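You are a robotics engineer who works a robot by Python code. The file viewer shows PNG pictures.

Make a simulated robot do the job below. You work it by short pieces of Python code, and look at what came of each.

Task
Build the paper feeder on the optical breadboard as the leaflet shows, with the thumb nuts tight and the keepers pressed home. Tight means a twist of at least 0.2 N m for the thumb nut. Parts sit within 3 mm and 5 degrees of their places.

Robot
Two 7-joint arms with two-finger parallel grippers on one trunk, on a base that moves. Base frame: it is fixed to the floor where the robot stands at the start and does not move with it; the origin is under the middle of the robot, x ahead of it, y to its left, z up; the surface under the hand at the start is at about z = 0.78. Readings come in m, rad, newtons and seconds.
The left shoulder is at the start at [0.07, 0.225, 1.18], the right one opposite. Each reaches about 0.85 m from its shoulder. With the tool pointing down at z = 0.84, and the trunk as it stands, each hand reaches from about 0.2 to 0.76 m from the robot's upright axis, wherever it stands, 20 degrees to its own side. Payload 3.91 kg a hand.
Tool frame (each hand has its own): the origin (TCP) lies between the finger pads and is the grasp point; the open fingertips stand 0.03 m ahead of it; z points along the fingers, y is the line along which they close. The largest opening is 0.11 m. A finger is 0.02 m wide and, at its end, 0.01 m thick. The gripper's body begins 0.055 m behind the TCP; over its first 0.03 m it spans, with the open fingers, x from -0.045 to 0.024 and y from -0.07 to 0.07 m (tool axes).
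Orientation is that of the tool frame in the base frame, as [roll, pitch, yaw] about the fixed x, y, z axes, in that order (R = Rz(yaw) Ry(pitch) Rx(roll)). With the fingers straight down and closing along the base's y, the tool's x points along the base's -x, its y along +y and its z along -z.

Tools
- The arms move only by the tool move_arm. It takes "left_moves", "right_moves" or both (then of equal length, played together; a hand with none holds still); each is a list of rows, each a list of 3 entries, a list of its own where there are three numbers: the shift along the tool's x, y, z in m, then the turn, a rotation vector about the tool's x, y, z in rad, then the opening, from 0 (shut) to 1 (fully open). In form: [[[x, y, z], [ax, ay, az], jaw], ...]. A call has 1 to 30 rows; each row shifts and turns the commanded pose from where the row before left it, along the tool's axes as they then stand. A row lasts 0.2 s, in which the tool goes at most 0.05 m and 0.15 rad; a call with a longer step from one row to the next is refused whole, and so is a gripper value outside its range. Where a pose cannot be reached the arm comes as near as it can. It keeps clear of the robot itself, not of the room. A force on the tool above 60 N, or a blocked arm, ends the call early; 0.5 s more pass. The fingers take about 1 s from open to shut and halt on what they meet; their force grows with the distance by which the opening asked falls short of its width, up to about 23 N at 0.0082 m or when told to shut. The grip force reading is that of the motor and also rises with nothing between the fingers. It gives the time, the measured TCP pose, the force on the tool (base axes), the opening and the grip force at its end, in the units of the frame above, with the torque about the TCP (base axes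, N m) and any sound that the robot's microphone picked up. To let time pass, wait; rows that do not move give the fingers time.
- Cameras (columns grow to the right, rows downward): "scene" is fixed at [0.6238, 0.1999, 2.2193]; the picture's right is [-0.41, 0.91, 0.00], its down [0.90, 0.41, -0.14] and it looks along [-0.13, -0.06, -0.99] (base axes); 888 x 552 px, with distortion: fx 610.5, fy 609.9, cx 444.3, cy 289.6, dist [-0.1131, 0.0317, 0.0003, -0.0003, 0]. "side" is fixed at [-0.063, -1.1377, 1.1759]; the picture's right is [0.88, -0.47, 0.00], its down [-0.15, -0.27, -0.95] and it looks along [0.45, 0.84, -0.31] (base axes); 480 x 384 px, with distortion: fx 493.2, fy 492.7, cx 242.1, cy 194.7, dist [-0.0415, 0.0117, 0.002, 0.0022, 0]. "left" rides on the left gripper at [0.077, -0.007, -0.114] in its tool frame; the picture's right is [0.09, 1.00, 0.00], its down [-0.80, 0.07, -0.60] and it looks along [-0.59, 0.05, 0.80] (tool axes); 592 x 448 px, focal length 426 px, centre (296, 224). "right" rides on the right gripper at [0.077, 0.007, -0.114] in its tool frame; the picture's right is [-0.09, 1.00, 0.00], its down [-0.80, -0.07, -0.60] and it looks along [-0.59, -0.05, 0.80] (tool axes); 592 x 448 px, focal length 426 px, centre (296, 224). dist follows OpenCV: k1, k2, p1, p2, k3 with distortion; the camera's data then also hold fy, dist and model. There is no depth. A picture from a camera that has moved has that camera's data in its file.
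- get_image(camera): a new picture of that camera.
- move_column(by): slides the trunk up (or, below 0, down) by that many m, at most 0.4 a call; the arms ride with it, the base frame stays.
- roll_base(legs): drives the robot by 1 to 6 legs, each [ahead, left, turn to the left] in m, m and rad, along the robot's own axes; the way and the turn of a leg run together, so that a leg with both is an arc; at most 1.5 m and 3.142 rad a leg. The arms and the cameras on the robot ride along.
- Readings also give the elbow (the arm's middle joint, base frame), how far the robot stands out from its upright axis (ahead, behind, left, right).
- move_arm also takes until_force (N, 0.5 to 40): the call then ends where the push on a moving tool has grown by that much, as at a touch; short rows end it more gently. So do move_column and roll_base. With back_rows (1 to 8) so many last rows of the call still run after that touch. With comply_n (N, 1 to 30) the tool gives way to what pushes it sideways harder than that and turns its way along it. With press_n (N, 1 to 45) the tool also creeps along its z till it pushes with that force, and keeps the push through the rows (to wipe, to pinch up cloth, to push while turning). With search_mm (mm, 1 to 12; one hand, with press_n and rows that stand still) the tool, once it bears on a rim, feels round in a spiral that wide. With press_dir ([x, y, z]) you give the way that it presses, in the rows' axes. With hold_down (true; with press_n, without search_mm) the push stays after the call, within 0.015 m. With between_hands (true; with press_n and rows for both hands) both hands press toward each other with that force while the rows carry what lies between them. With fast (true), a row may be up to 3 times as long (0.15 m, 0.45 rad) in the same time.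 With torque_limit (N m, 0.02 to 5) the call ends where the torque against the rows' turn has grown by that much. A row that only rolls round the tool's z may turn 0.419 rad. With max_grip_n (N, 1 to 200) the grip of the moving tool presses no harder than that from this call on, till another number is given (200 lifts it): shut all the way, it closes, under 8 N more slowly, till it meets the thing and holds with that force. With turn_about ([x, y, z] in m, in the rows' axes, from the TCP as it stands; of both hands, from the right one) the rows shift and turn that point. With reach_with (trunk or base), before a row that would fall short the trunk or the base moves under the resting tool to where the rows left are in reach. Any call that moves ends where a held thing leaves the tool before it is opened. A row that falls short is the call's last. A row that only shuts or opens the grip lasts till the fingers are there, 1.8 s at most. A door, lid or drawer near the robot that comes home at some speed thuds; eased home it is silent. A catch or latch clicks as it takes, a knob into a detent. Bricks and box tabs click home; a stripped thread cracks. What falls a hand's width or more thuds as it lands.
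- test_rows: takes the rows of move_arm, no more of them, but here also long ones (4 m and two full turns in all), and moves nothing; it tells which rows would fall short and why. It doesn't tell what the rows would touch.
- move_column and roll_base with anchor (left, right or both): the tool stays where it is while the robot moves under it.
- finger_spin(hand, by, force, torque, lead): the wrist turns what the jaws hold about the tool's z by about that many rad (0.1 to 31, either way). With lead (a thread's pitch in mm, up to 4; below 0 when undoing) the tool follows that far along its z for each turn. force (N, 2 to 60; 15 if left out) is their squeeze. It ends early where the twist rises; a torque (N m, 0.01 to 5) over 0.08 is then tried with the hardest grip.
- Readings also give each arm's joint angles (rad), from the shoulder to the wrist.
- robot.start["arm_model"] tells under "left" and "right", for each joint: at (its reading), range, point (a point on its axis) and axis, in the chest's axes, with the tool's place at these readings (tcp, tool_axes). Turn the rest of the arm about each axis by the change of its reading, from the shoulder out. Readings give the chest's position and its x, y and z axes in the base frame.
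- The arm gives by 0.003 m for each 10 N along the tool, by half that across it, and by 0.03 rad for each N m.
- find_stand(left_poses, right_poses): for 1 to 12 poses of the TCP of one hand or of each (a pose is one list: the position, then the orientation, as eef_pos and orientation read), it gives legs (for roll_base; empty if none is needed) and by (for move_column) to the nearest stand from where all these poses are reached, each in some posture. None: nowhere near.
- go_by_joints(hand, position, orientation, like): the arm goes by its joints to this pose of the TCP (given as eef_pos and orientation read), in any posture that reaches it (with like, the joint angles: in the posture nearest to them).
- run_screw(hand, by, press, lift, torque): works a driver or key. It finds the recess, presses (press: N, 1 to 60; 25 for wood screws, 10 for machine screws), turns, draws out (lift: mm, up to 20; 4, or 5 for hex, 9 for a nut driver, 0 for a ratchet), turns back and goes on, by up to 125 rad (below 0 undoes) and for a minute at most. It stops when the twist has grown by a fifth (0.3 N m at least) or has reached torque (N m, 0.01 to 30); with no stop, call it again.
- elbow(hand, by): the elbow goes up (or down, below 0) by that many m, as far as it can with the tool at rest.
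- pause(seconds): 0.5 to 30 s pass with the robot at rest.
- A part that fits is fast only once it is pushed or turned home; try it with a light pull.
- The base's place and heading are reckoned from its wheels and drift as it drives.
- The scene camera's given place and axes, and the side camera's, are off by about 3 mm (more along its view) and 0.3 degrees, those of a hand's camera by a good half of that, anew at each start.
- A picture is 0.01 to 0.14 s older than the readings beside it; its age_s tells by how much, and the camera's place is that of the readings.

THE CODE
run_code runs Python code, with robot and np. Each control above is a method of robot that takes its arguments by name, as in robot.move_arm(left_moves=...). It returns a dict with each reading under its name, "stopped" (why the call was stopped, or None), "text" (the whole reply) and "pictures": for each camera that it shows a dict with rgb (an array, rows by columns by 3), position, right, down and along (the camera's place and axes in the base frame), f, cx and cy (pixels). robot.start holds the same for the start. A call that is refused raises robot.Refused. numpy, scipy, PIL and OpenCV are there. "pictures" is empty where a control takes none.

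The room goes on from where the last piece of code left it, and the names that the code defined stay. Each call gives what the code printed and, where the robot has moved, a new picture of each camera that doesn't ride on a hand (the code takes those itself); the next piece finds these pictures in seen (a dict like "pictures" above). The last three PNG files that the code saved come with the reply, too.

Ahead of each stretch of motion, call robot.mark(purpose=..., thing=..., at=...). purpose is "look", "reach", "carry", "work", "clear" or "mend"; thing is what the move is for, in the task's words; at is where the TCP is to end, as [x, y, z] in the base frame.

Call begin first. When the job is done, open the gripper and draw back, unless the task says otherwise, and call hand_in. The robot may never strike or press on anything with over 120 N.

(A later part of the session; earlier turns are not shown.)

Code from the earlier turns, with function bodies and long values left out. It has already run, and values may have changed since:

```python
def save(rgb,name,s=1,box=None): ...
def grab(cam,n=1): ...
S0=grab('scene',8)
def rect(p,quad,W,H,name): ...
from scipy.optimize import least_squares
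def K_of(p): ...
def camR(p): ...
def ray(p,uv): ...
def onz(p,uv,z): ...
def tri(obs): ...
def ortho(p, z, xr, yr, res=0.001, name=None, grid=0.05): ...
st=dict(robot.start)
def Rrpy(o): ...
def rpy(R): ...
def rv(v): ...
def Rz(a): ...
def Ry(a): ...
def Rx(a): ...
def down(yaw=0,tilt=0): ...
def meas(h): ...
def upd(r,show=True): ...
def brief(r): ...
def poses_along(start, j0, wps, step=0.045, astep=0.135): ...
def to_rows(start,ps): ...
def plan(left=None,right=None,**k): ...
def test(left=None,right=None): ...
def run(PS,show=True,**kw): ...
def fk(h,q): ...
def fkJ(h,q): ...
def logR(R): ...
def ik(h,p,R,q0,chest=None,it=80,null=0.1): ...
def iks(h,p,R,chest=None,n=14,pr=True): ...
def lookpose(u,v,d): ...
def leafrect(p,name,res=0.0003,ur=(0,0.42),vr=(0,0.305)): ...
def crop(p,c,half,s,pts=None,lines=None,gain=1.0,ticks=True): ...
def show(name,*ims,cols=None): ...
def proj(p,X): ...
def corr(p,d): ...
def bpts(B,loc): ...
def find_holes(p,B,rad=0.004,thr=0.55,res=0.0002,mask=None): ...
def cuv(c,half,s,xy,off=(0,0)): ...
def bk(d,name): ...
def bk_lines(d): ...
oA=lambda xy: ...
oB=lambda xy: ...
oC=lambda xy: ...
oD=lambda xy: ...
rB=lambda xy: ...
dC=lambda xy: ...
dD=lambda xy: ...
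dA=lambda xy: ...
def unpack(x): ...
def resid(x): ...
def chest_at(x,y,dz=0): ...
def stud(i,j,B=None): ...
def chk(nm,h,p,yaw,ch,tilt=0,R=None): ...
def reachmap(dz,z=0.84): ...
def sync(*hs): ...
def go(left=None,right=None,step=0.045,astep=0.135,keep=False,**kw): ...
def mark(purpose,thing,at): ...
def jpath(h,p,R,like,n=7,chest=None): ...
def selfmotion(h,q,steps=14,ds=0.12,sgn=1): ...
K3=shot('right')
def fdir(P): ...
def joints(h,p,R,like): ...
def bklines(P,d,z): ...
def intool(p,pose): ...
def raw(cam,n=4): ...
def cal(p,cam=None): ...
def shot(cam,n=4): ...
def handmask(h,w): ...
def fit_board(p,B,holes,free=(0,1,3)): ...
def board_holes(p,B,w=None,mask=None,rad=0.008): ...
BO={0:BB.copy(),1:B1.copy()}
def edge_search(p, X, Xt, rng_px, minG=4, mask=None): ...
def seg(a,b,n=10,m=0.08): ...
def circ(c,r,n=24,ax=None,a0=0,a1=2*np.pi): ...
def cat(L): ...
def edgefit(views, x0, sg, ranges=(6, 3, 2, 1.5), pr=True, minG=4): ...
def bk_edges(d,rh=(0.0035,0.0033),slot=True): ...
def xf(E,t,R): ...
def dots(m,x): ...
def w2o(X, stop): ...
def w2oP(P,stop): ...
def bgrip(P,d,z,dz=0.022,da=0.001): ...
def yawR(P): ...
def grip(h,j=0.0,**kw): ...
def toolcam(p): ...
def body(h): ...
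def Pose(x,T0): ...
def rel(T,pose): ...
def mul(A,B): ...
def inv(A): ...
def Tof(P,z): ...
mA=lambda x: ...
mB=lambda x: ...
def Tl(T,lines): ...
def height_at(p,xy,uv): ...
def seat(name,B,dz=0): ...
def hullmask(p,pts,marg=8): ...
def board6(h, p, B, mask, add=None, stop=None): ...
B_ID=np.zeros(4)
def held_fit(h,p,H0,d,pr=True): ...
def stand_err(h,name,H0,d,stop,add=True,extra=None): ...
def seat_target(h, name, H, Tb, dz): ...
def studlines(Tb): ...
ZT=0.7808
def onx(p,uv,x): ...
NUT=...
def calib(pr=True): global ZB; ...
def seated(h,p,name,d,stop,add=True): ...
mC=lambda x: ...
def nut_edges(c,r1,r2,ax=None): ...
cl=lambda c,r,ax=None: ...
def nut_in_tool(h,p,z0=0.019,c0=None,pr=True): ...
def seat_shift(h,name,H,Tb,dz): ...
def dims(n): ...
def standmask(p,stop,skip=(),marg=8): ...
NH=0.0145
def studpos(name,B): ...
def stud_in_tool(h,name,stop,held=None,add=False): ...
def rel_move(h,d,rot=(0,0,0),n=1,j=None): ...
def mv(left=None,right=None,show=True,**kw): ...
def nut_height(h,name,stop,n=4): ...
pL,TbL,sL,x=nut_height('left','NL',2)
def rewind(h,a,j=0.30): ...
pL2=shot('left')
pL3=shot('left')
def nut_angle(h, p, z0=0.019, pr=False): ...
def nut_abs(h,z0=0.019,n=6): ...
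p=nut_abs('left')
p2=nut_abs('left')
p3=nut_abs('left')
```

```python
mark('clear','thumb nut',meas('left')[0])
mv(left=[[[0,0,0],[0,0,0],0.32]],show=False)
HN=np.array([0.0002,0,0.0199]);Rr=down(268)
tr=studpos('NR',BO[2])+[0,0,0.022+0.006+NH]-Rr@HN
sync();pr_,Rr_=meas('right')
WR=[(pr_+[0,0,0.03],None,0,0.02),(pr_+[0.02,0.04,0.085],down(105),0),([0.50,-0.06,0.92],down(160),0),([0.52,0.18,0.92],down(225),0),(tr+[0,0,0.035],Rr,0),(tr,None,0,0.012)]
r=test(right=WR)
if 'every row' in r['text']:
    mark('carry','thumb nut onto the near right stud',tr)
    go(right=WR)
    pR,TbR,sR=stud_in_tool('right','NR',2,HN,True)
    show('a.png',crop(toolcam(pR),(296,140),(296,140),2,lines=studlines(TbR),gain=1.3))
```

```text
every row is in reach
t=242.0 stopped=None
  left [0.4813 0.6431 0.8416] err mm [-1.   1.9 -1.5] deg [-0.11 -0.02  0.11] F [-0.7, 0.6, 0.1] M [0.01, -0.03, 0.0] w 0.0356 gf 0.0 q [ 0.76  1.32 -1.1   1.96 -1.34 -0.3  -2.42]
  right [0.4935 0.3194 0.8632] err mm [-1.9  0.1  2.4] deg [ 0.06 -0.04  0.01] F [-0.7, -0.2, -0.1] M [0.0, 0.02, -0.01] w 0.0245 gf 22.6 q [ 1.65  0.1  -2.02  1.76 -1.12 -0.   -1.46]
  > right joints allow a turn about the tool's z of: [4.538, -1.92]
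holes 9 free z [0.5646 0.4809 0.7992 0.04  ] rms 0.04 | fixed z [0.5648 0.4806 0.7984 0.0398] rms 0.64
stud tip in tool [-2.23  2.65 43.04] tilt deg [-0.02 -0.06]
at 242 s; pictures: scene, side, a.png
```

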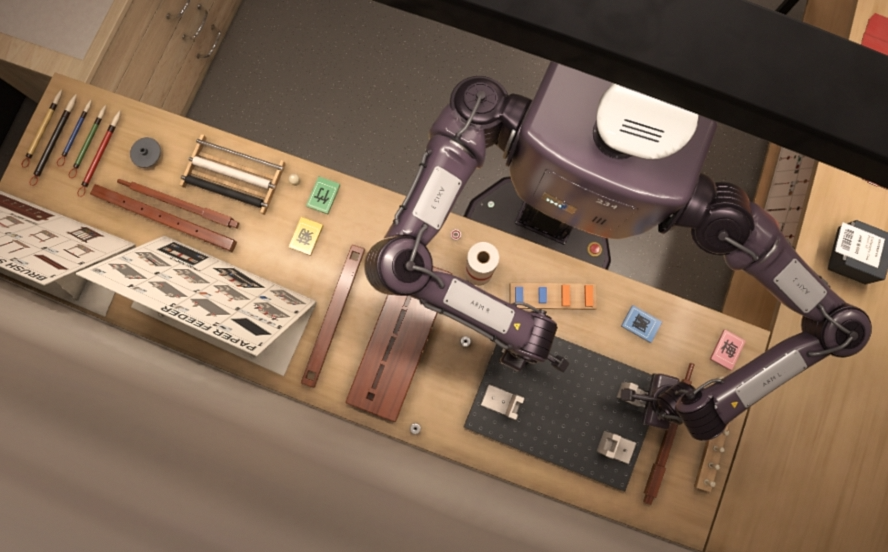

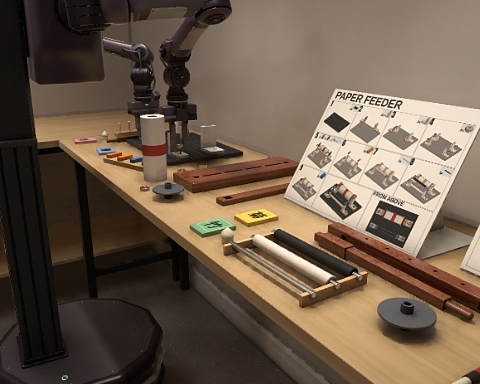

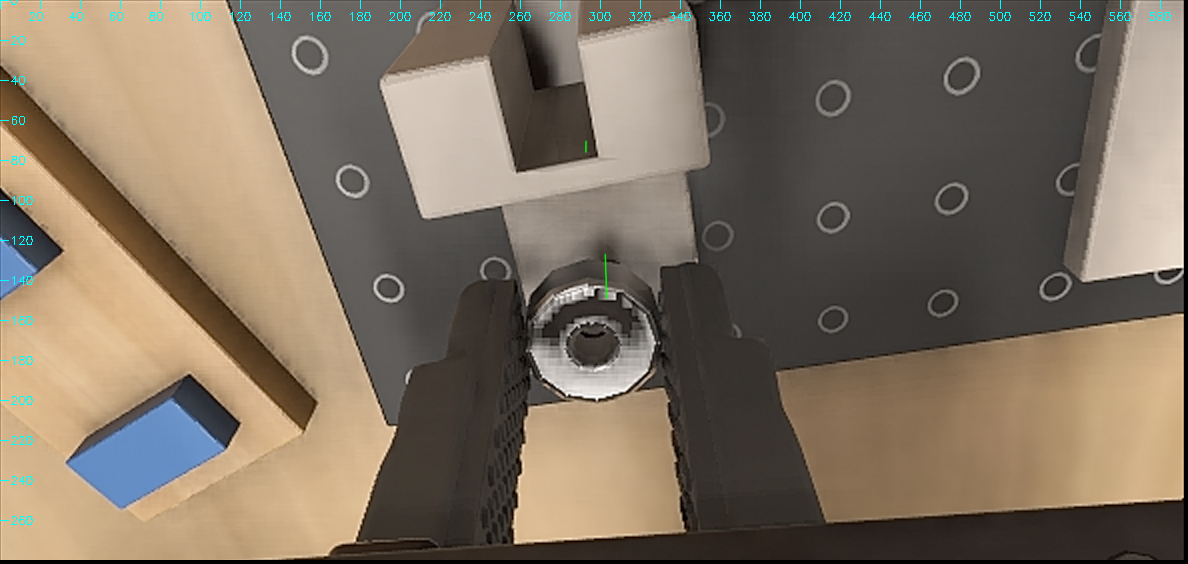

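```python
def set_nut(h,name,stop,HN,s):
    d=s-HN-[0,0,NH+0.002];mv(**{h:rel_move(h,d,n=2)},show=False)
    p,Tb,s=stud_in_tool(h,name,stop,HN);d=s-HN
    if np.hypot(*d[:2])>0.002: print('still off');return p,Tb,s
    mv(**{h:rel_move(h,[d[0]*0.8,d[1]*0.8,0.002])+rel_move(h,[0,0,d[2]-NH+0.0075],n=5)},until_force=4)
    return stud_in_tool(h,name,stop,HN)
pR,TbR,sR=set_nut('right','NR',2,HN,sR)
```

```text
holes 9 free z [0.5657 0.4817 0.7981 0.0407] rms 0.05 | fixed z [0.5656 0.4818 0.7984 0.0408] rms 0.29
stud tip in tool [ 0.58 -0.63 35.76] tilt deg [ 0.03 -0.03]
t=244.5 stopped=stopped in row 6 (right hand): the force on the tool changed by as much as was asked; the commanded pose now lies on the row's line, as far along as the tool got
  left [0.4812 0.6432 0.8415] err mm [-0.1  0.2 -0.1] deg [0. 0. 0.] F [0.3, 0.5, -0.5] M [0.01, -0.01, -0.04] w 0.0356 gf 0.0 q [ 0.76  1.31 -1.1   1.96 -1.34 -0.3  -2.42]
  right [0.4955 0.3174 0.8475] err mm [-0.7 -0.6  2.4] deg [0.18 0.11 0.06] F [-0.5, 1.4, -0.1] M [0.05, 0.06, 0.03] w 0.0245 gf 22.9 q [ 1.62  0.09 -2.05  1.73 -1.09 -0.02 -1.48]
  > right joints allow a turn about the tool's z of: [4.538, -1.92]
  > stopped in row 6 (right hand): the force on the tool changed by as much as was asked; the commanded pose now lies on the row's line, as far along as the tool got
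holes 9 free z [0.5651 0.4816 0.7981 0.0396] rms 0.04 | fixed z [0.5651 0.4818 0.7984 0.0397] rms 0.33
stud tip in tool [-0.26 -0.05 28.1 ] tilt deg [-0.02  0.1 ]
at 244 s; pictures: scene, side
```

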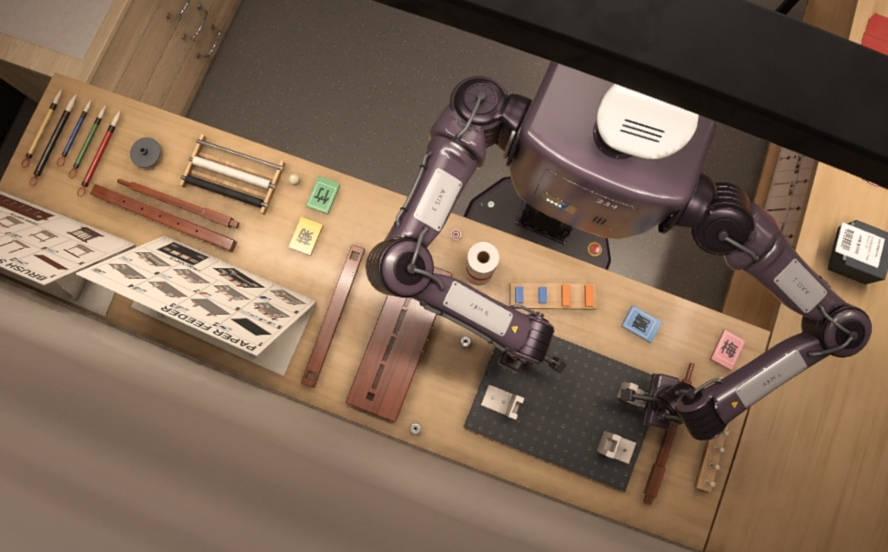

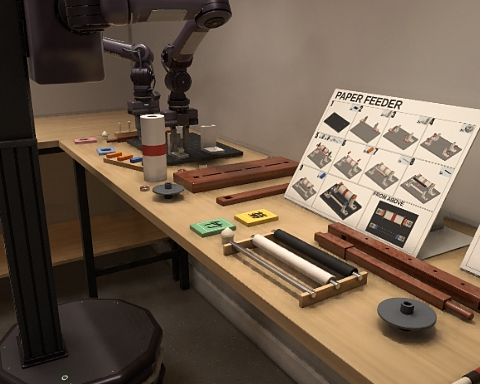

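```python
mark('work','thumb nut on the near right stud',meas('right')[0]-[0,0,0.005])
def turn(h,a,pre=0.0,lim=None,rate=0.41,show=False):
    n=int(np.ceil(abs(a)/rate-1e-6));rows=([[[0,0,pre],[0,0,0],0.0]] if pre else [])+[[[0,0,0],[0,0,a/n],0.0]]*n
    y0=st[h+'_joint angles'][6]
    r=mv(**{h:rows},show=show,**({'torque_limit':lim} if lim else {}))
    print('  turn',h,'t=%.1f'%st['clock'],'q7 %.2f -> %.2f'%(y0,st[h+'_joint angles'][6]),'Mz',st[h+'_moment'][2],'F',st[h+'_wrist_force'],'w',st[h+'_grip_width'],'z',st[h+'_eef_pos'][2],(r['stopped'] or '')[:70]);return r
r=turn('right',4.1,0.0015,0.1)
pR,TbR,sR,x=nut_height('right','NR',2)
rewind('right',5.2);print(st['right_wrist_force'],st['right_joint angles'])
r=turn('right',5.2,0.0008,0.1)
pR2,TbR,sR,x=nut_height('right','NR',2)
show('a.png',crop(toolcam(pR),(296,140),(150,140),3,lines=studlines(TbR),gain=1.3),crop(toolcam(pR2),(296,140),(150,140),3,lines=studlines(TbR),gain=1.3))
```

```text
turn right t=247.1 q7 -1.48 -> 2.53 Mz -0.01 F [-2.4, -1.0, 5.1] w 0.0245 z 0.8468 
holes 14 free z [0.5663 0.4827 0.7982 0.0399] rms 0.06 | fixed z [0.5662 0.4826 0.7984 0.0398] rms 0.19
stud tip in tool [-0.28  0.06 27.36] tilt deg [-0.34  0.16]
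nut top over board 28.5 mm [ 0.   -0.21  4.02 11.86]
[1.0, 0.6, 0.1] [1.883, -0.089, -2.328, 1.777, -0.752, 0.161, -2.386]
  turn right t=255.6 q7 -2.39 -> 2.53 Mz 0.03 F [1.6, 3.4, 0.5] w 0.0245 z 0.8453 
holes 15 free z [0.5666 0.4825 0.7986 0.0403] rms 0.14 | fixed z [0.5667 0.4826 0.7984 0.0404] rms 0.20
stud tip in tool [ 0.25  0.05 25.48] tilt deg [0.18 0.11]
nut top over board 27.6 mm [ 0.   -0.05  4.16 11.74]
at 256 s; pictures: scene, side, a.png
```

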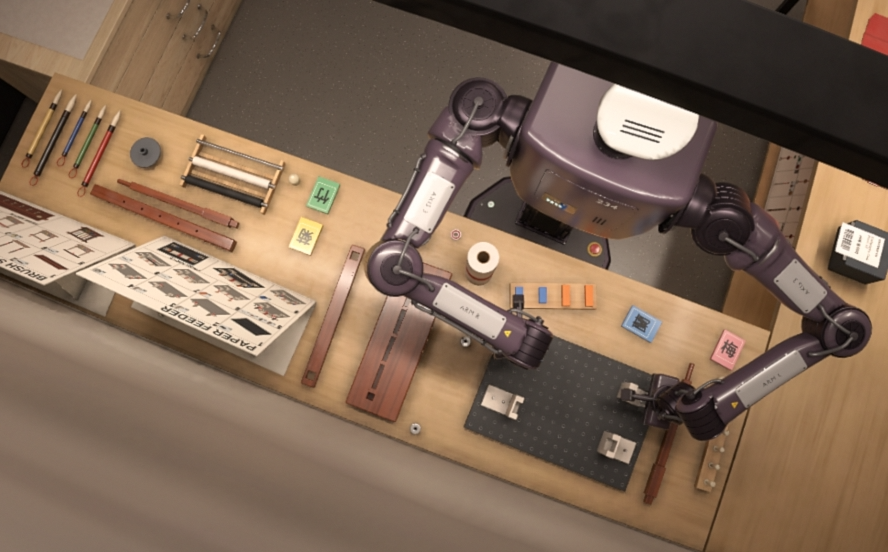

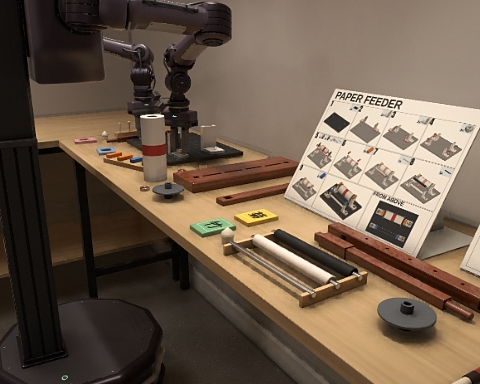

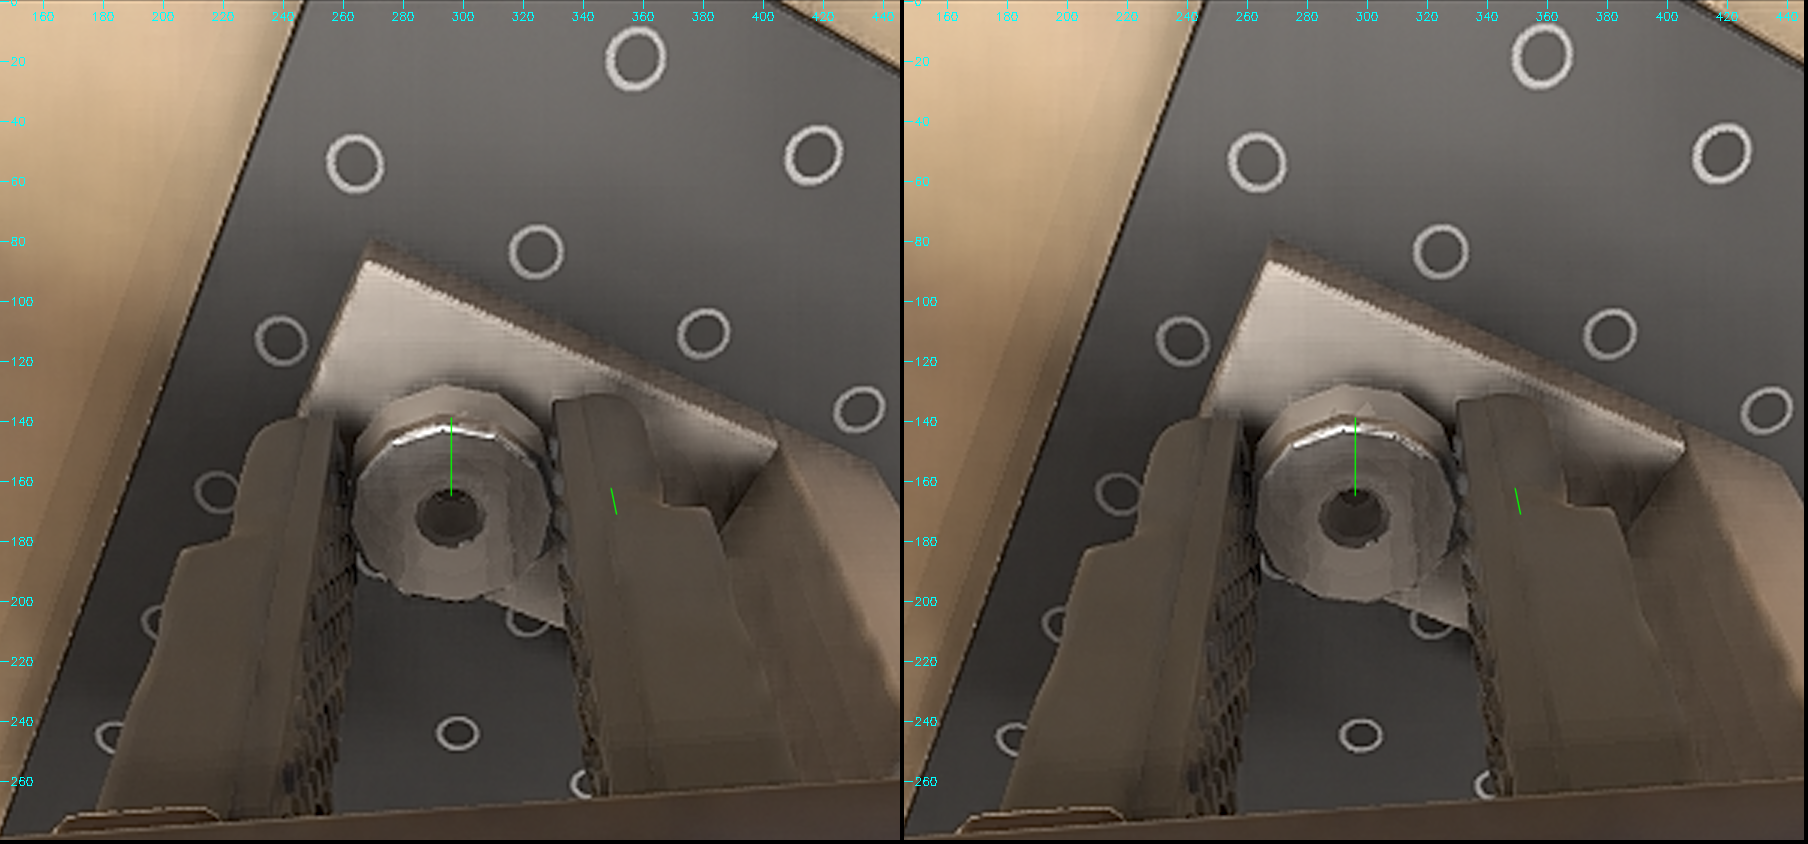

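```python
for i in range(3):
    rewind('right',5.24)
    r=turn('right',5.24,0.0008,0.08)
    pR,TbR,sR,x=nut_height('right','NR',2)
    if r['stopped']:break
```

```text
turn right t=263.0 q7 -2.42 -> 2.53 Mz 0.03 F [1.9, 5.3, 0.6] w 0.0248 z 0.8449 
holes 12 free z [0.5691 0.483  0.7991 0.0382] rms 0.14 | fixed z [0.5691 0.4833 0.7984 0.0382] rms 0.53
stud tip in tool [ 0.81  0.06 25.26] tilt deg [ 0.53 -0.19]
nut top over board 27.1 mm [ 0.   -0.02  4.02 11.53]
  turn right t=271.3 q7 -2.42 -> 2.52 Mz -0.01 F [0.4, 3.6, -0.1] w 0.0245 z 0.8421 
holes 14 free z [0.5671 0.4822 0.7993 0.0385] rms 0.16 | fixed z [0.5673 0.4826 0.7984 0.0386] rms 0.69
stud tip in tool [ 1.02  0.07 23.08] tilt deg [ 0.25 -0.09]
nut top over board 25.8 mm [ 0.   -0.04  4.16 11.9 ]
  turn right t=279.6 q7 -2.44 -> 2.51 Mz -0.04 F [0.5, 2.3, 0.2] w 0.0245 z 0.8437 stopped in row 14 (right hand): the torque grew by the amount asked; t
holes 14 free z [0.5669 0.4827 0.7984 0.0393] rms 0.18 | fixed z [0.5669 0.4827 0.7984 0.0393] rms 0.18
stud tip in tool [-0.46  0.06 23.24] tilt deg [ 0.28 -0.13]
nut top over board 25.4 mm [ 0.   -0.03  4.05 11.68]
at 280 s; pictures: scene, side
```

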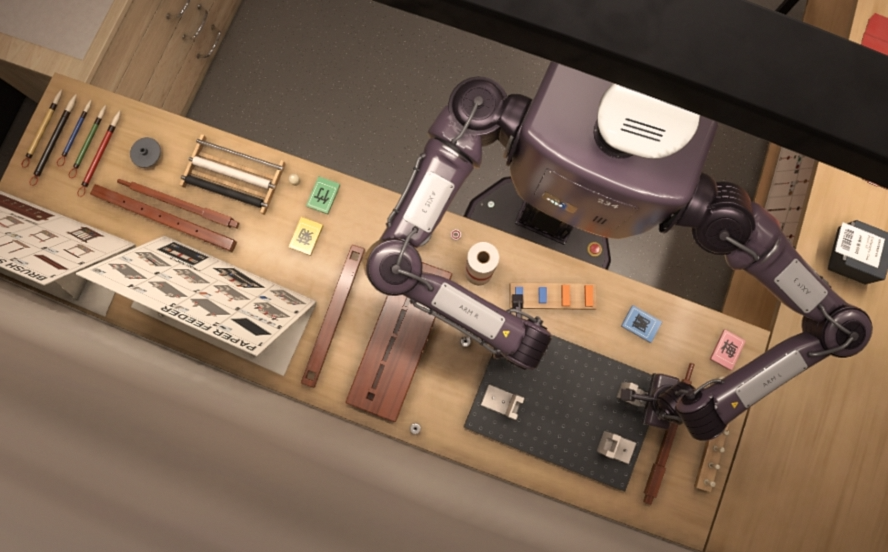

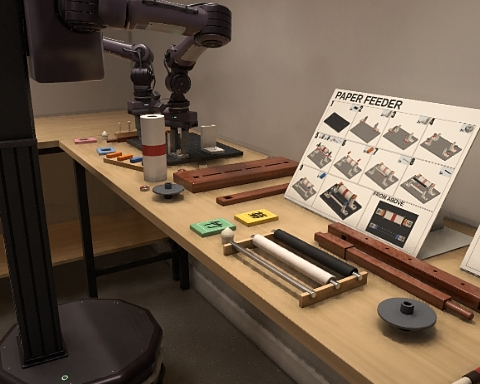

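```python
p=nut_abs('right',0.02)
rewind('right',4.71);p=nut_abs('right',0.02)
r=turn('right',3.6,0.0003,0.1,rate=0.15);p=nut_abs('right',0.02)
pR,TbR,sR,x=nut_height('right','NR',2)
```

```text
nut rel [13.29  0.14  7.6   0.34] abs (cw +, mod 30): 9.8 4.1 Mz -0.04 w 0.0245 z 0.8437
   nut rel [13.35  0.26 12.79  0.47] abs (cw +, mod 30): 9.4 8.9 Mz 0.05 w 0.0245 z 0.8437
  turn right t=285.2 q7 -1.95 -> -1.67 Mz -0.08 F [-0.2, 1.4, 0.4] w 0.0245 z 0.8437 stopped in row 4 (right hand): the torque grew by the amount asked; th
   nut rel [14.25  0.16 13.18  0.15] abs (cw +, mod 30): -0.7 -1.7 Mz -0.08 w 0.0245 z 0.8437
holes 11 free z [0.5659 0.4811 0.7987 0.0393] rms 0.06 | fixed z [0.566  0.4811 0.7984 0.0392] rms 0.26
stud tip in tool [ 0.41 -0.02 23.26] tilt deg [-0.34 -0.17]
nut top over board 24.0 mm [ 0.   -0.15  4.64 11.53]
at 285 s; pictures: scene, side
```

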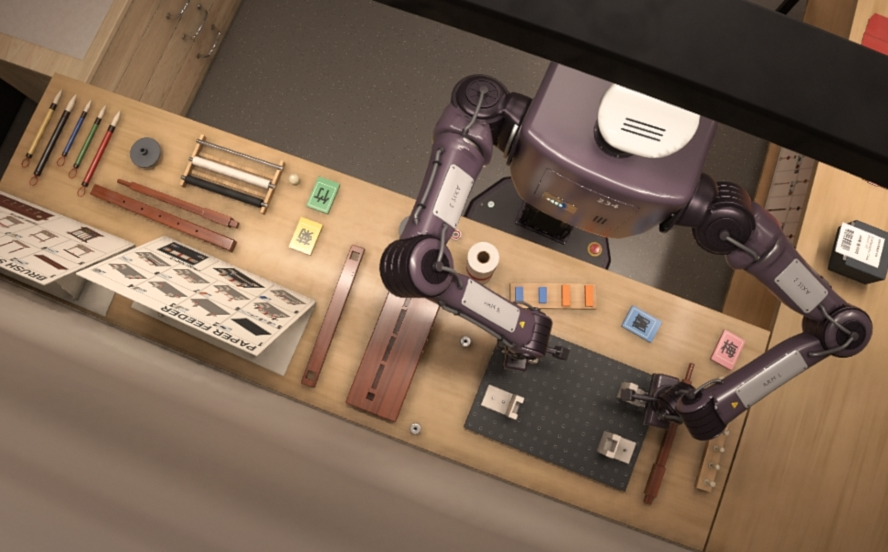

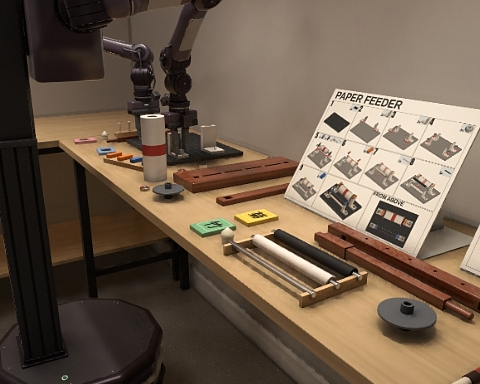

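```python
for i in range(9):
    mv(right=rel_move('right',[0,0,0],[0,0,0.1]),show=False);print('yaw %.1f'%np.degrees(st['right_orientation'][2]),end='');p=nut_abs('right',0.021,3)
```

```text
yaw 99.6   nut rel [12.5   0.19 13.21  0.14] abs (cw +, mod 30): 2.9 3.6 Mz 0.05 w 0.0245 z 0.8437
yaw 94.1   nut rel [10.48  0.16 11.38  0.14] abs (cw +, mod 30): 6.4 7.3 Mz 0.17 w 0.0246 z 0.8436
yaw 88.3   nut rel [10.26  0.16 11.23  0.13] abs (cw +, mod 30): 12.0 12.9 Mz 0.16 w 0.0246 z 0.8436
yaw 82.5   nut rel [9.8  0.14 8.65 0.13] abs (cw +, mod 30): -12.7 -13.9 Mz 0.13 w 0.0246 z 0.8436
yaw 76.7   nut rel [9.94 0.14 8.15 0.13] abs (cw +, mod 30): -6.7 -8.5 Mz 0.04 w 0.0246 z 0.8436
yaw 71.1   nut rel [8.72 0.15 8.   0.11] abs (cw +, mod 30): -2.4 -3.1 Mz 0.2 w 0.0248 z 0.8436
yaw 65.4   nut rel [9.73 0.17 8.61 0.15] abs (cw +, mod 30): 4.4 3.2 Mz 0.21 w 0.0248 z 0.8436
yaw 59.8   nut rel [7.03 0.16 6.12 0.13] abs (cw +, mod 30): 7.3 6.4 Mz 0.22 w 0.0249 z 0.8436
yaw 53.9   nut rel [ 1.61  0.15 -0.44  0.12] abs (cw +, mod 30): 7.7 5.6 Mz 0.12 w 0.0251 z 0.8437
at 291 s; pictures: scene, side
```

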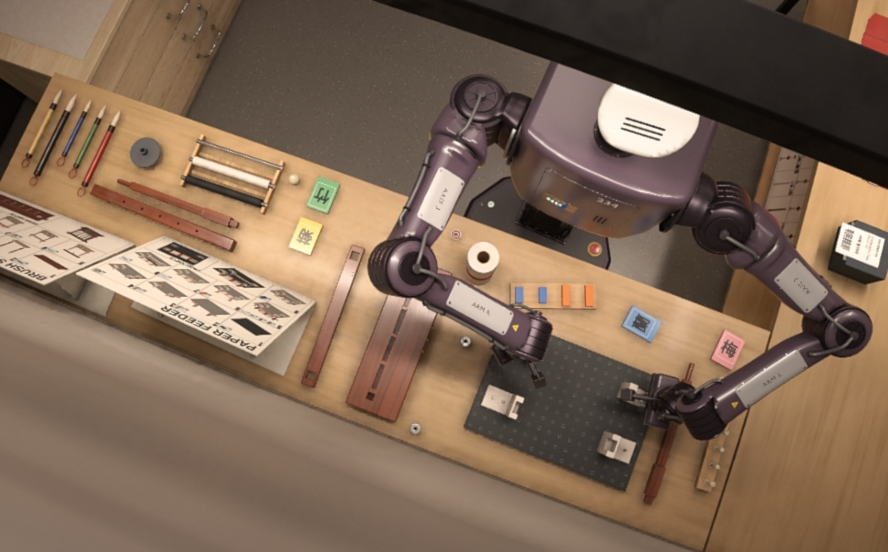

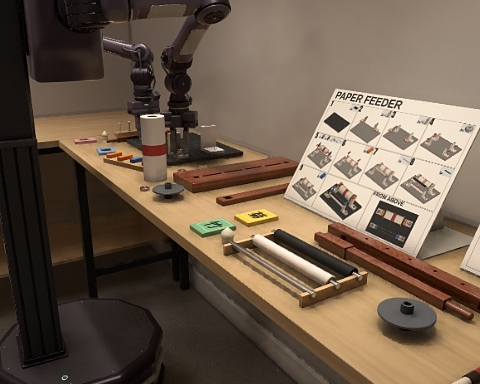

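```python
mv(right=[[[0,0,0],[0,0,0],0.28],[[0,0,0],[0,0,0],0.0]],show=False);p=nut_abs('right',0.021)
r=turn('right',1.25,0,None,rate=0.418);p=nut_abs('right',0.021)
```

```text
nut rel [ 0.61  0.19 -0.62  0.11] abs (cw +, mod 30): 6.9 5.7 Mz 0.03 w 0.025 z 0.8427
  turn right t=293.2 q7 -0.87 -> 0.29 Mz 0.01 F [-0.6, -1.6, 1.4] w 0.0245 z 0.8439 
   nut rel [ 3.73  0.14 -0.13  0.21] abs (cw +, mod 30): -8.5 -12.3 Mz 0.01 w 0.0245 z 0.8439
at 293 s; pictures: scene, side
```

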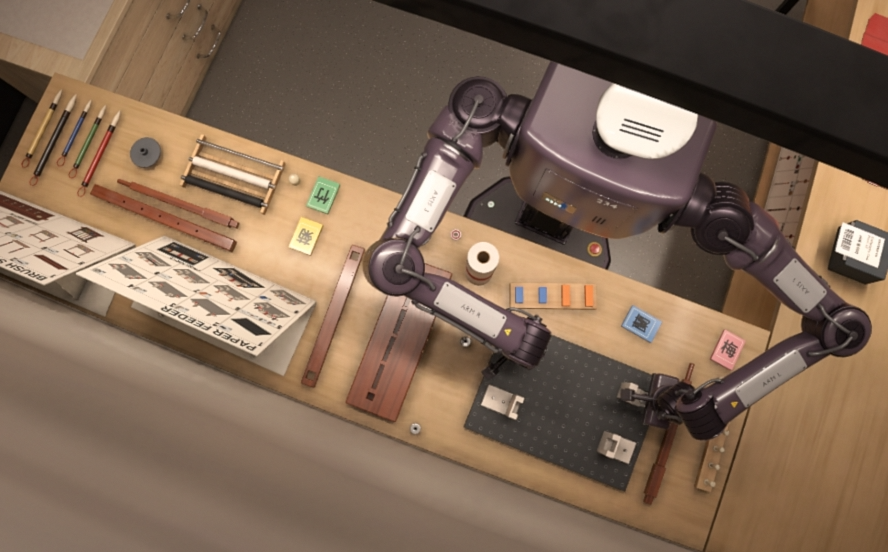

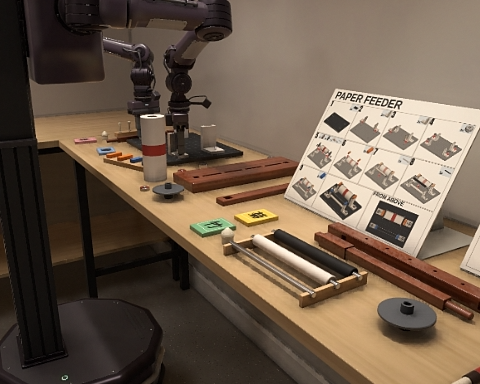

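```python
Sc=cal(S0,'scene');k3=cal(K3['raw'] if 'raw' in K3 else dict(K3,cam='right')) if False else K3
print('table back edge',onz(Sc,(415,447),ZT),onz(K3,(250,124),ZT),onz(K3,(200,152),ZT))
show('a.png',crop(K3,(257,135),(60,40),7,gain=1.3),crop(Sc,(415,440),(30,28),10,gain=1.3))
n3=w2o(NUT['N3'],2);print(n3)
Rn=down(3,15);zt=Rn[:,2]
g3=n3-[0,0,0.004]-0.0215*zt;print(g3)
sync();pr_,Rr_=meas('right')
WR=[(pr_+[0,0,0.075],None,0.3,0.03),([0.58,0.23,0.915],down(85,5),0.4),(g3-zt*0.075,down(10,15),0.4),(g3-zt*0.035,Rn,0.4,0.015)]
test(right=WR)
```

```text
table back edge [0.7944 0.2046 0.7808] [0.8037 0.1843 0.7808] [0.794  0.2518 0.7808]
[0.7584 0.192  0.7956]
[0.7528 0.1917 0.8123]
every row is in reach
at 293 s; pictures: scene, side, a.png
```

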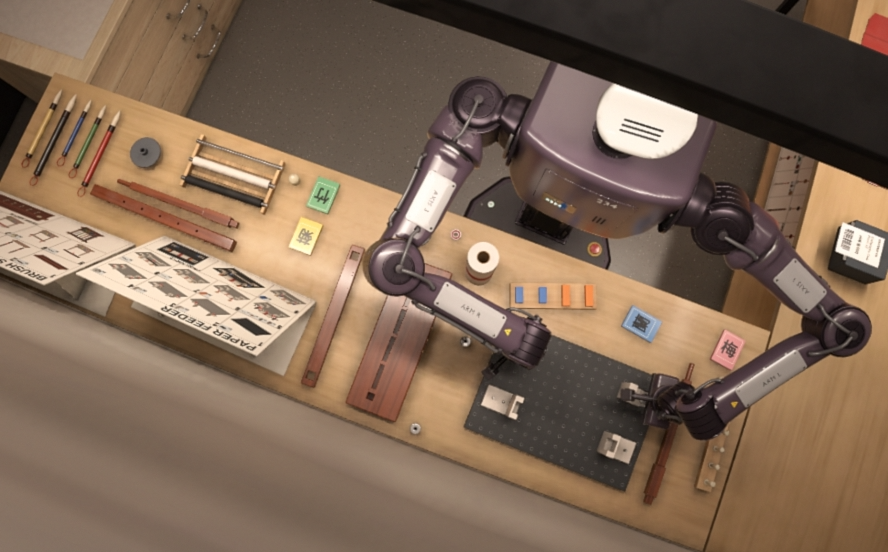

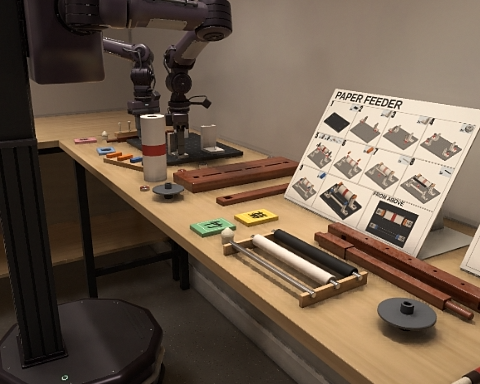

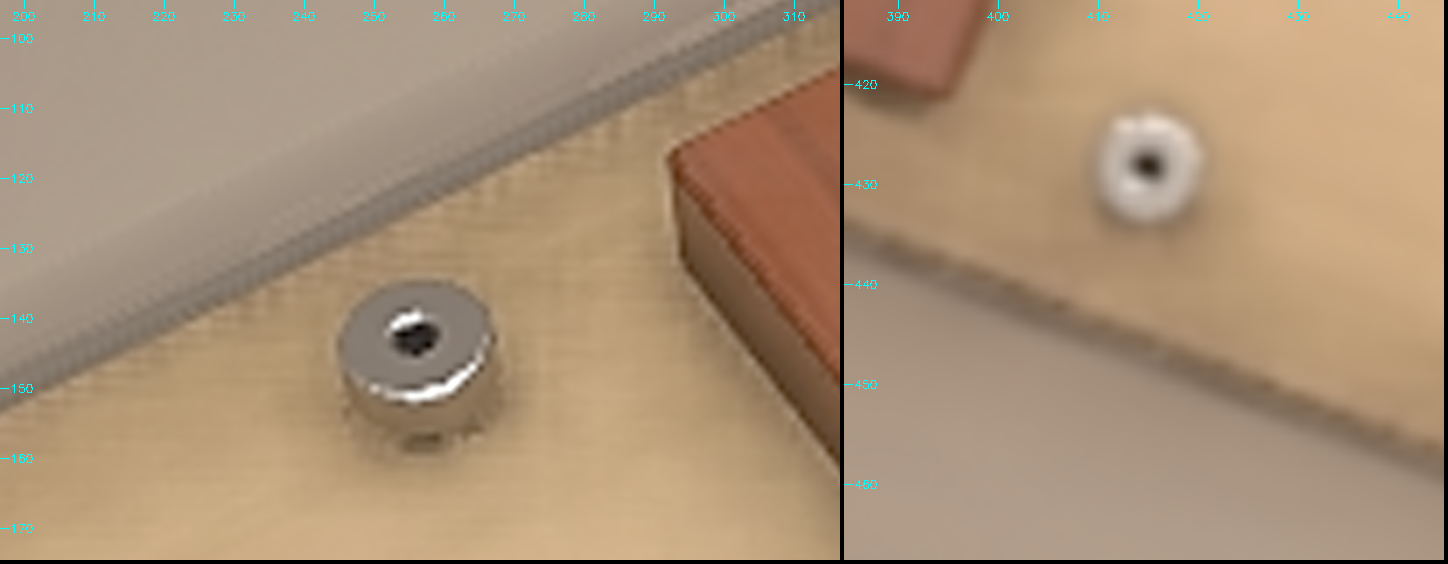

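```python
g3=np.r_[n3[:2],ZT+0.010]-0.0254*zt;print(g3)
mark('clear','thumb nut',pr_+[0,0,0.075])
grip('right',0.32)
mark('reach','third thumb nut',g3)
WR=[(pr_+[0,0,0.075],None,0.32,0.03),([0.58,0.23,0.915],down(85,5),0.4),(g3-zt*0.075,down(10,15),0.4),(g3-zt*0.03,Rn,0.4,0.015)]
go(right=WR)
R1R,R2R=0.0046,0.01103
def nut_find(h,p,guess_w,r1,r2,zs=0.001):
    up=p['raw']['tool'][1].T@[0,0,1.];tc=toolcam(p);c0=p['raw']['tool'][1].T@(np.array(guess_w)-p['raw']['tool'][0])
    x=edgefit([(tc,lambda x:nut_edges(c0+np.r_[x[:2],-(up[:2]@x[:2])/up[2]]+up*x[2],x[3],x[4],up),None)],[0,0,0,r1,r2],[.004,.004,zs,.0002,.0001],ranges=(10,6,3,2,1.5))
    c=c0+np.r_[x[:2],-(up[:2]@x[:2])/up[2]]+up*x[2];print('nut in tool',np.round(c*1e3,2),np.round(x*1e3,2));return c,up,x
KN=shot('right');c,up,x=nut_find('right',KN,np.r_[n3[:2],ZT+NH],R1R,R2R)
show('a.png',crop(toolcam(KN),(296,140),(200,140),3,lines=[cl(c,x[3],up),cl(c,x[4],up)]))
```

```text
[0.7518 0.1917 0.8153]
t=293.9 stopped=None
  left [0.4811 0.6432 0.8416] err mm [-0.2  0.2 -0.1] deg [0. 0. 0.] F [-0.1, 0.1, -0.7] M [0.01, -0.01, 0.02] w 0.0356 gf 0.0 q [ 0.76  1.32 -1.11  1.96 -1.33 -0.3  -2.43]
  right [0.4969 0.3173 0.8436] err mm [-0.9 -0.4 -0.3] deg [-0.05  0.02 -0.  ] F [1.6, 0.3, -0.4] M [-0.03, -0.01, -0.01] w 0.0357 gf 0.0 q [ 1.51  0.14 -1.94  1.7  -1.19 -0.11  0.3 ]
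  > right joints allow a turn about the tool's z of: [2.793, -3.665]
t=300.2 stopped=None
  left [0.4812 0.6431 0.8416] err mm [ 0.1 -0.1  0. ] deg [0. 0. 0.] F [0.2, 1.1, -0.1] M [0.03, -0.02, -0.01] w 0.0356 gf 0.0 q [ 0.76  1.32 -1.1   1.96 -1.34 -0.3  -2.42]
  right [0.7436 0.1901 0.8464] err mm [-0.5 -1.2  2.1] deg [-0.16  0.27  0.26] F [0.4, -0.5, 0.9] M [0.0, -0.01, -0.01] w 0.0437 gf 0.0 q [ 1.4   0.32 -1.74  1.09 -1.1  -0.21  2.27]
  > right joints allow a turn about the tool's z of: [3.491, -5.76]
edges [53] med |r| 0.18 px sd [0.8  0.08 1.   0.05 0.1 ]
nut in tool [-2.36 -1.8  53.36] [-0.94 -3.01  0.1   4.16 11.85]
at 300 s; pictures: scene, side, a.png
```

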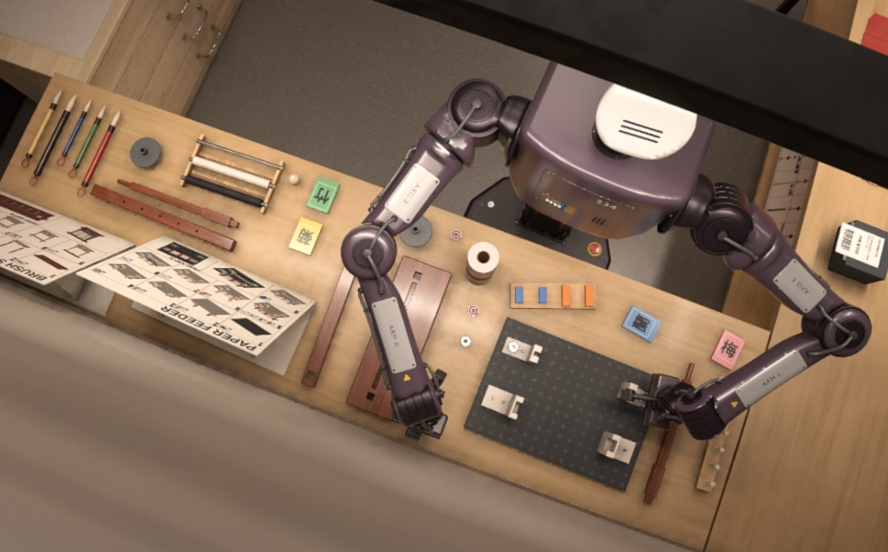

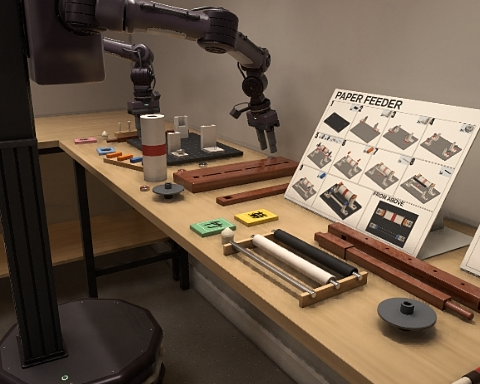

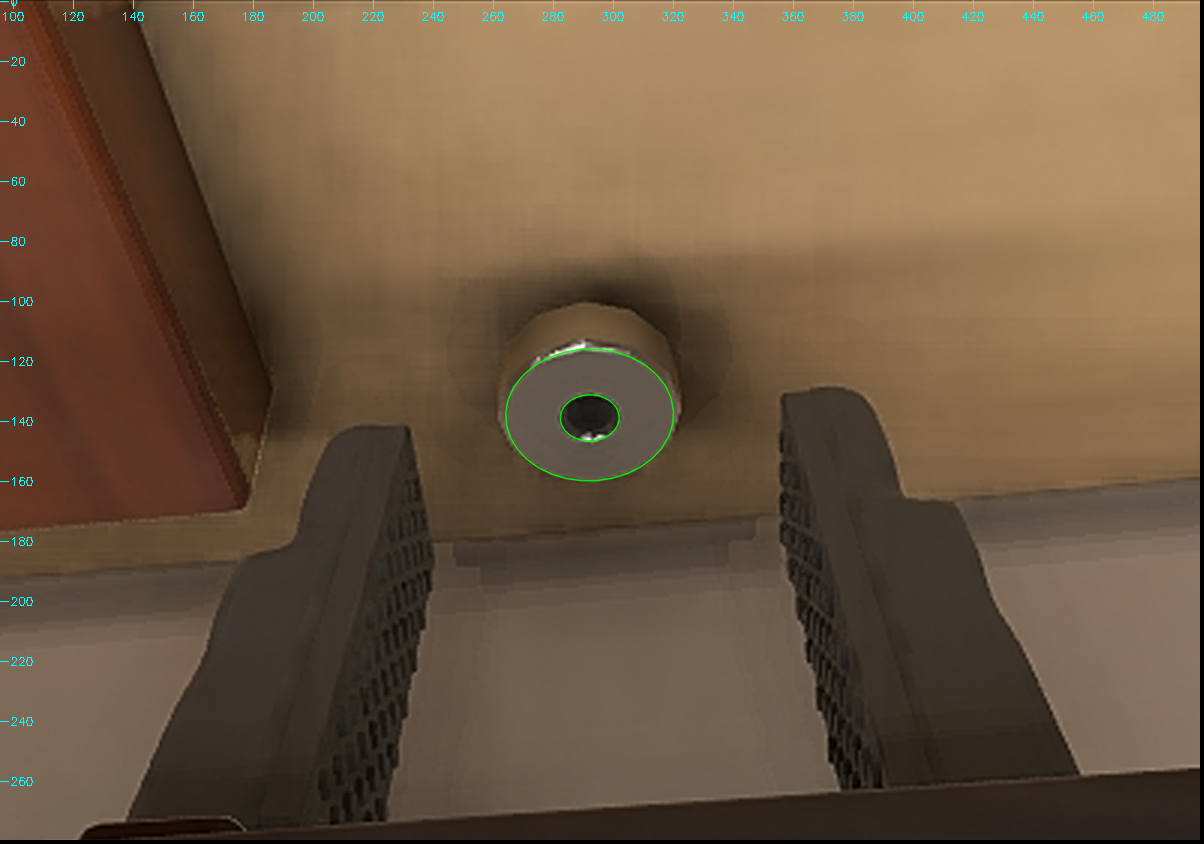

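```python
d=c-up*0.0045-[0,0,0.0254]
mv(right=rel_move('right',[d[0],d[1],0.010],j=0.38)+rel_move('right',[0,0,d[2]-0.010],n=2,j=0.34),show=False)
grip('right')
KN=shot('right');c3,up3,x=nut_find('right',KN,KN['raw']['tool'][0]+KN['raw']['tool'][1]@(np.array([0,0,0.0254])+up*0.0045),0.0042,0.0118)
Rr=Rz(np.radians(89))@meas('right')[1]
tr=studpos('FR',BO[2])+[0,0,0.022+0.006+NH]-Rr@c3
sync();pr_,Rr_=meas('right')
WR=[(pr_+[-0.005,0,0.03],None,0,0.02),(pr_+[-0.04,0.02,0.075],Rz(0.3)@Rr_,0),(tr+[0,-0.01,0.03],Rr,0),(tr,None,0,0.012)]
r=test(right=WR)
def stud_in_tool(h,name,stop,held=None,add=False,up=np.array([0,0,-1.])):
    p=shot(h);tc=toolcam(p);sm=standmask(p,stop)
    hm=(lambda c:True) if held is None else hullmask(tc,np.vstack([circ(held,0.013,ax=up)[0],circ(held-up*NH,0.013,ax=up)[0]]))
    Tb=board6(h,p,BO[stop],lambda c:sm(c) and hm(c),stop=stop if add else None)
    s=Tb[0]+Tb[1]@(studpos(name,B_ID)+[0,0,0.022]);print('stud tip in tool',np.round(s*1e3,2),'tilt deg',np.round(np.degrees(-Tb[1][:2,2]),2));return p,Tb,s
if 'every row' in r['text']:
    mark('carry','thumb nut onto the far right stud',tr)
    go(right=WR)
    pR,TbR,sR=stud_in_tool('right','FR',2,c3,True,up3);print('nut bottom - stud tip (board axes)',TbR[1].T@(c3-up3*NH-sR)*1e3,up3)
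    show('a.png',crop(toolcam(KN),(296,140),(150,140),3,lines=[cl(c3,x[3],up3),cl(c3,x[4],up3)]),crop(toolcam(pR),(296,140),(150,140),3,lines=studlines(TbR),gain=1.3))
```

```text
t=302.2 stopped=None
  left [0.4813 0.6431 0.8416] err mm [0.1 0.  0. ] deg [0. 0. 0.] F [-0.2, 0.1, 0.3] M [0.01, -0.02, -0.02] w 0.0356 gf 0.2 q [ 0.76  1.32 -1.1   1.96 -1.34 -0.3  -2.42]
  right [0.7537 0.1901 0.8152] err mm [ 0.6  1.3 -0.3] deg [ 0.07 -0.28 -0.1 ] F [1.5, -0.6, 0.4] M [0.01, 0.01, 0.0] w 0.025 gf 23.6 q [ 1.35  0.27 -1.76  0.96 -1.03 -0.2   2.21]
  > right joints allow a turn about the tool's z of: [3.316, -5.76]
edges [58] med |r| 0.23 px sd [0.82 0.07 0.86 0.05 0.09]
nut in tool [-0.27  0.07 20.41] [ 0.98  0.09  0.39  4.21 11.84]
every row is in reach
t=306.3 stopped=None
  left [0.4812 0.6432 0.8416] err mm [-0.1  0.1  0. ] deg [0. 0. 0.] F [0.5, 0.1, 0.2] M [-0.01, 0.01, -0.01] w 0.0356 gf 0.1 q [ 0.77  1.32 -1.12  1.96 -1.33 -0.3  -2.42]
  right [0.619  0.3196 0.8569] err mm [-1.5  0.7 -3.7] deg [-0.29  0.05 -0.41] F [0.0, 0.3, -0.6] M [0.02, 0.01, 0.01] w 0.025 gf 23.6 q [ 1.52  0.24 -1.91  1.39 -0.98  0.11  1.15]
  > right joints allow a turn about the tool's z of: [2.094, -4.538]
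holes 25 free z [0.5677 0.4836 0.7981 0.0391] rms 0.10 | fixed z [0.5678 0.4834 0.7984 0.039 ] rms 0.33
stud tip in tool [ 6.99 -1.39 37.28] tilt deg [14.65  0.09]
nut bottom - stud tip (board axes) [-1.4757  2.6635  3.6657] [-0.259  -0.0015 -0.9659]
at 306 s; pictures: scene, side, a.png
```

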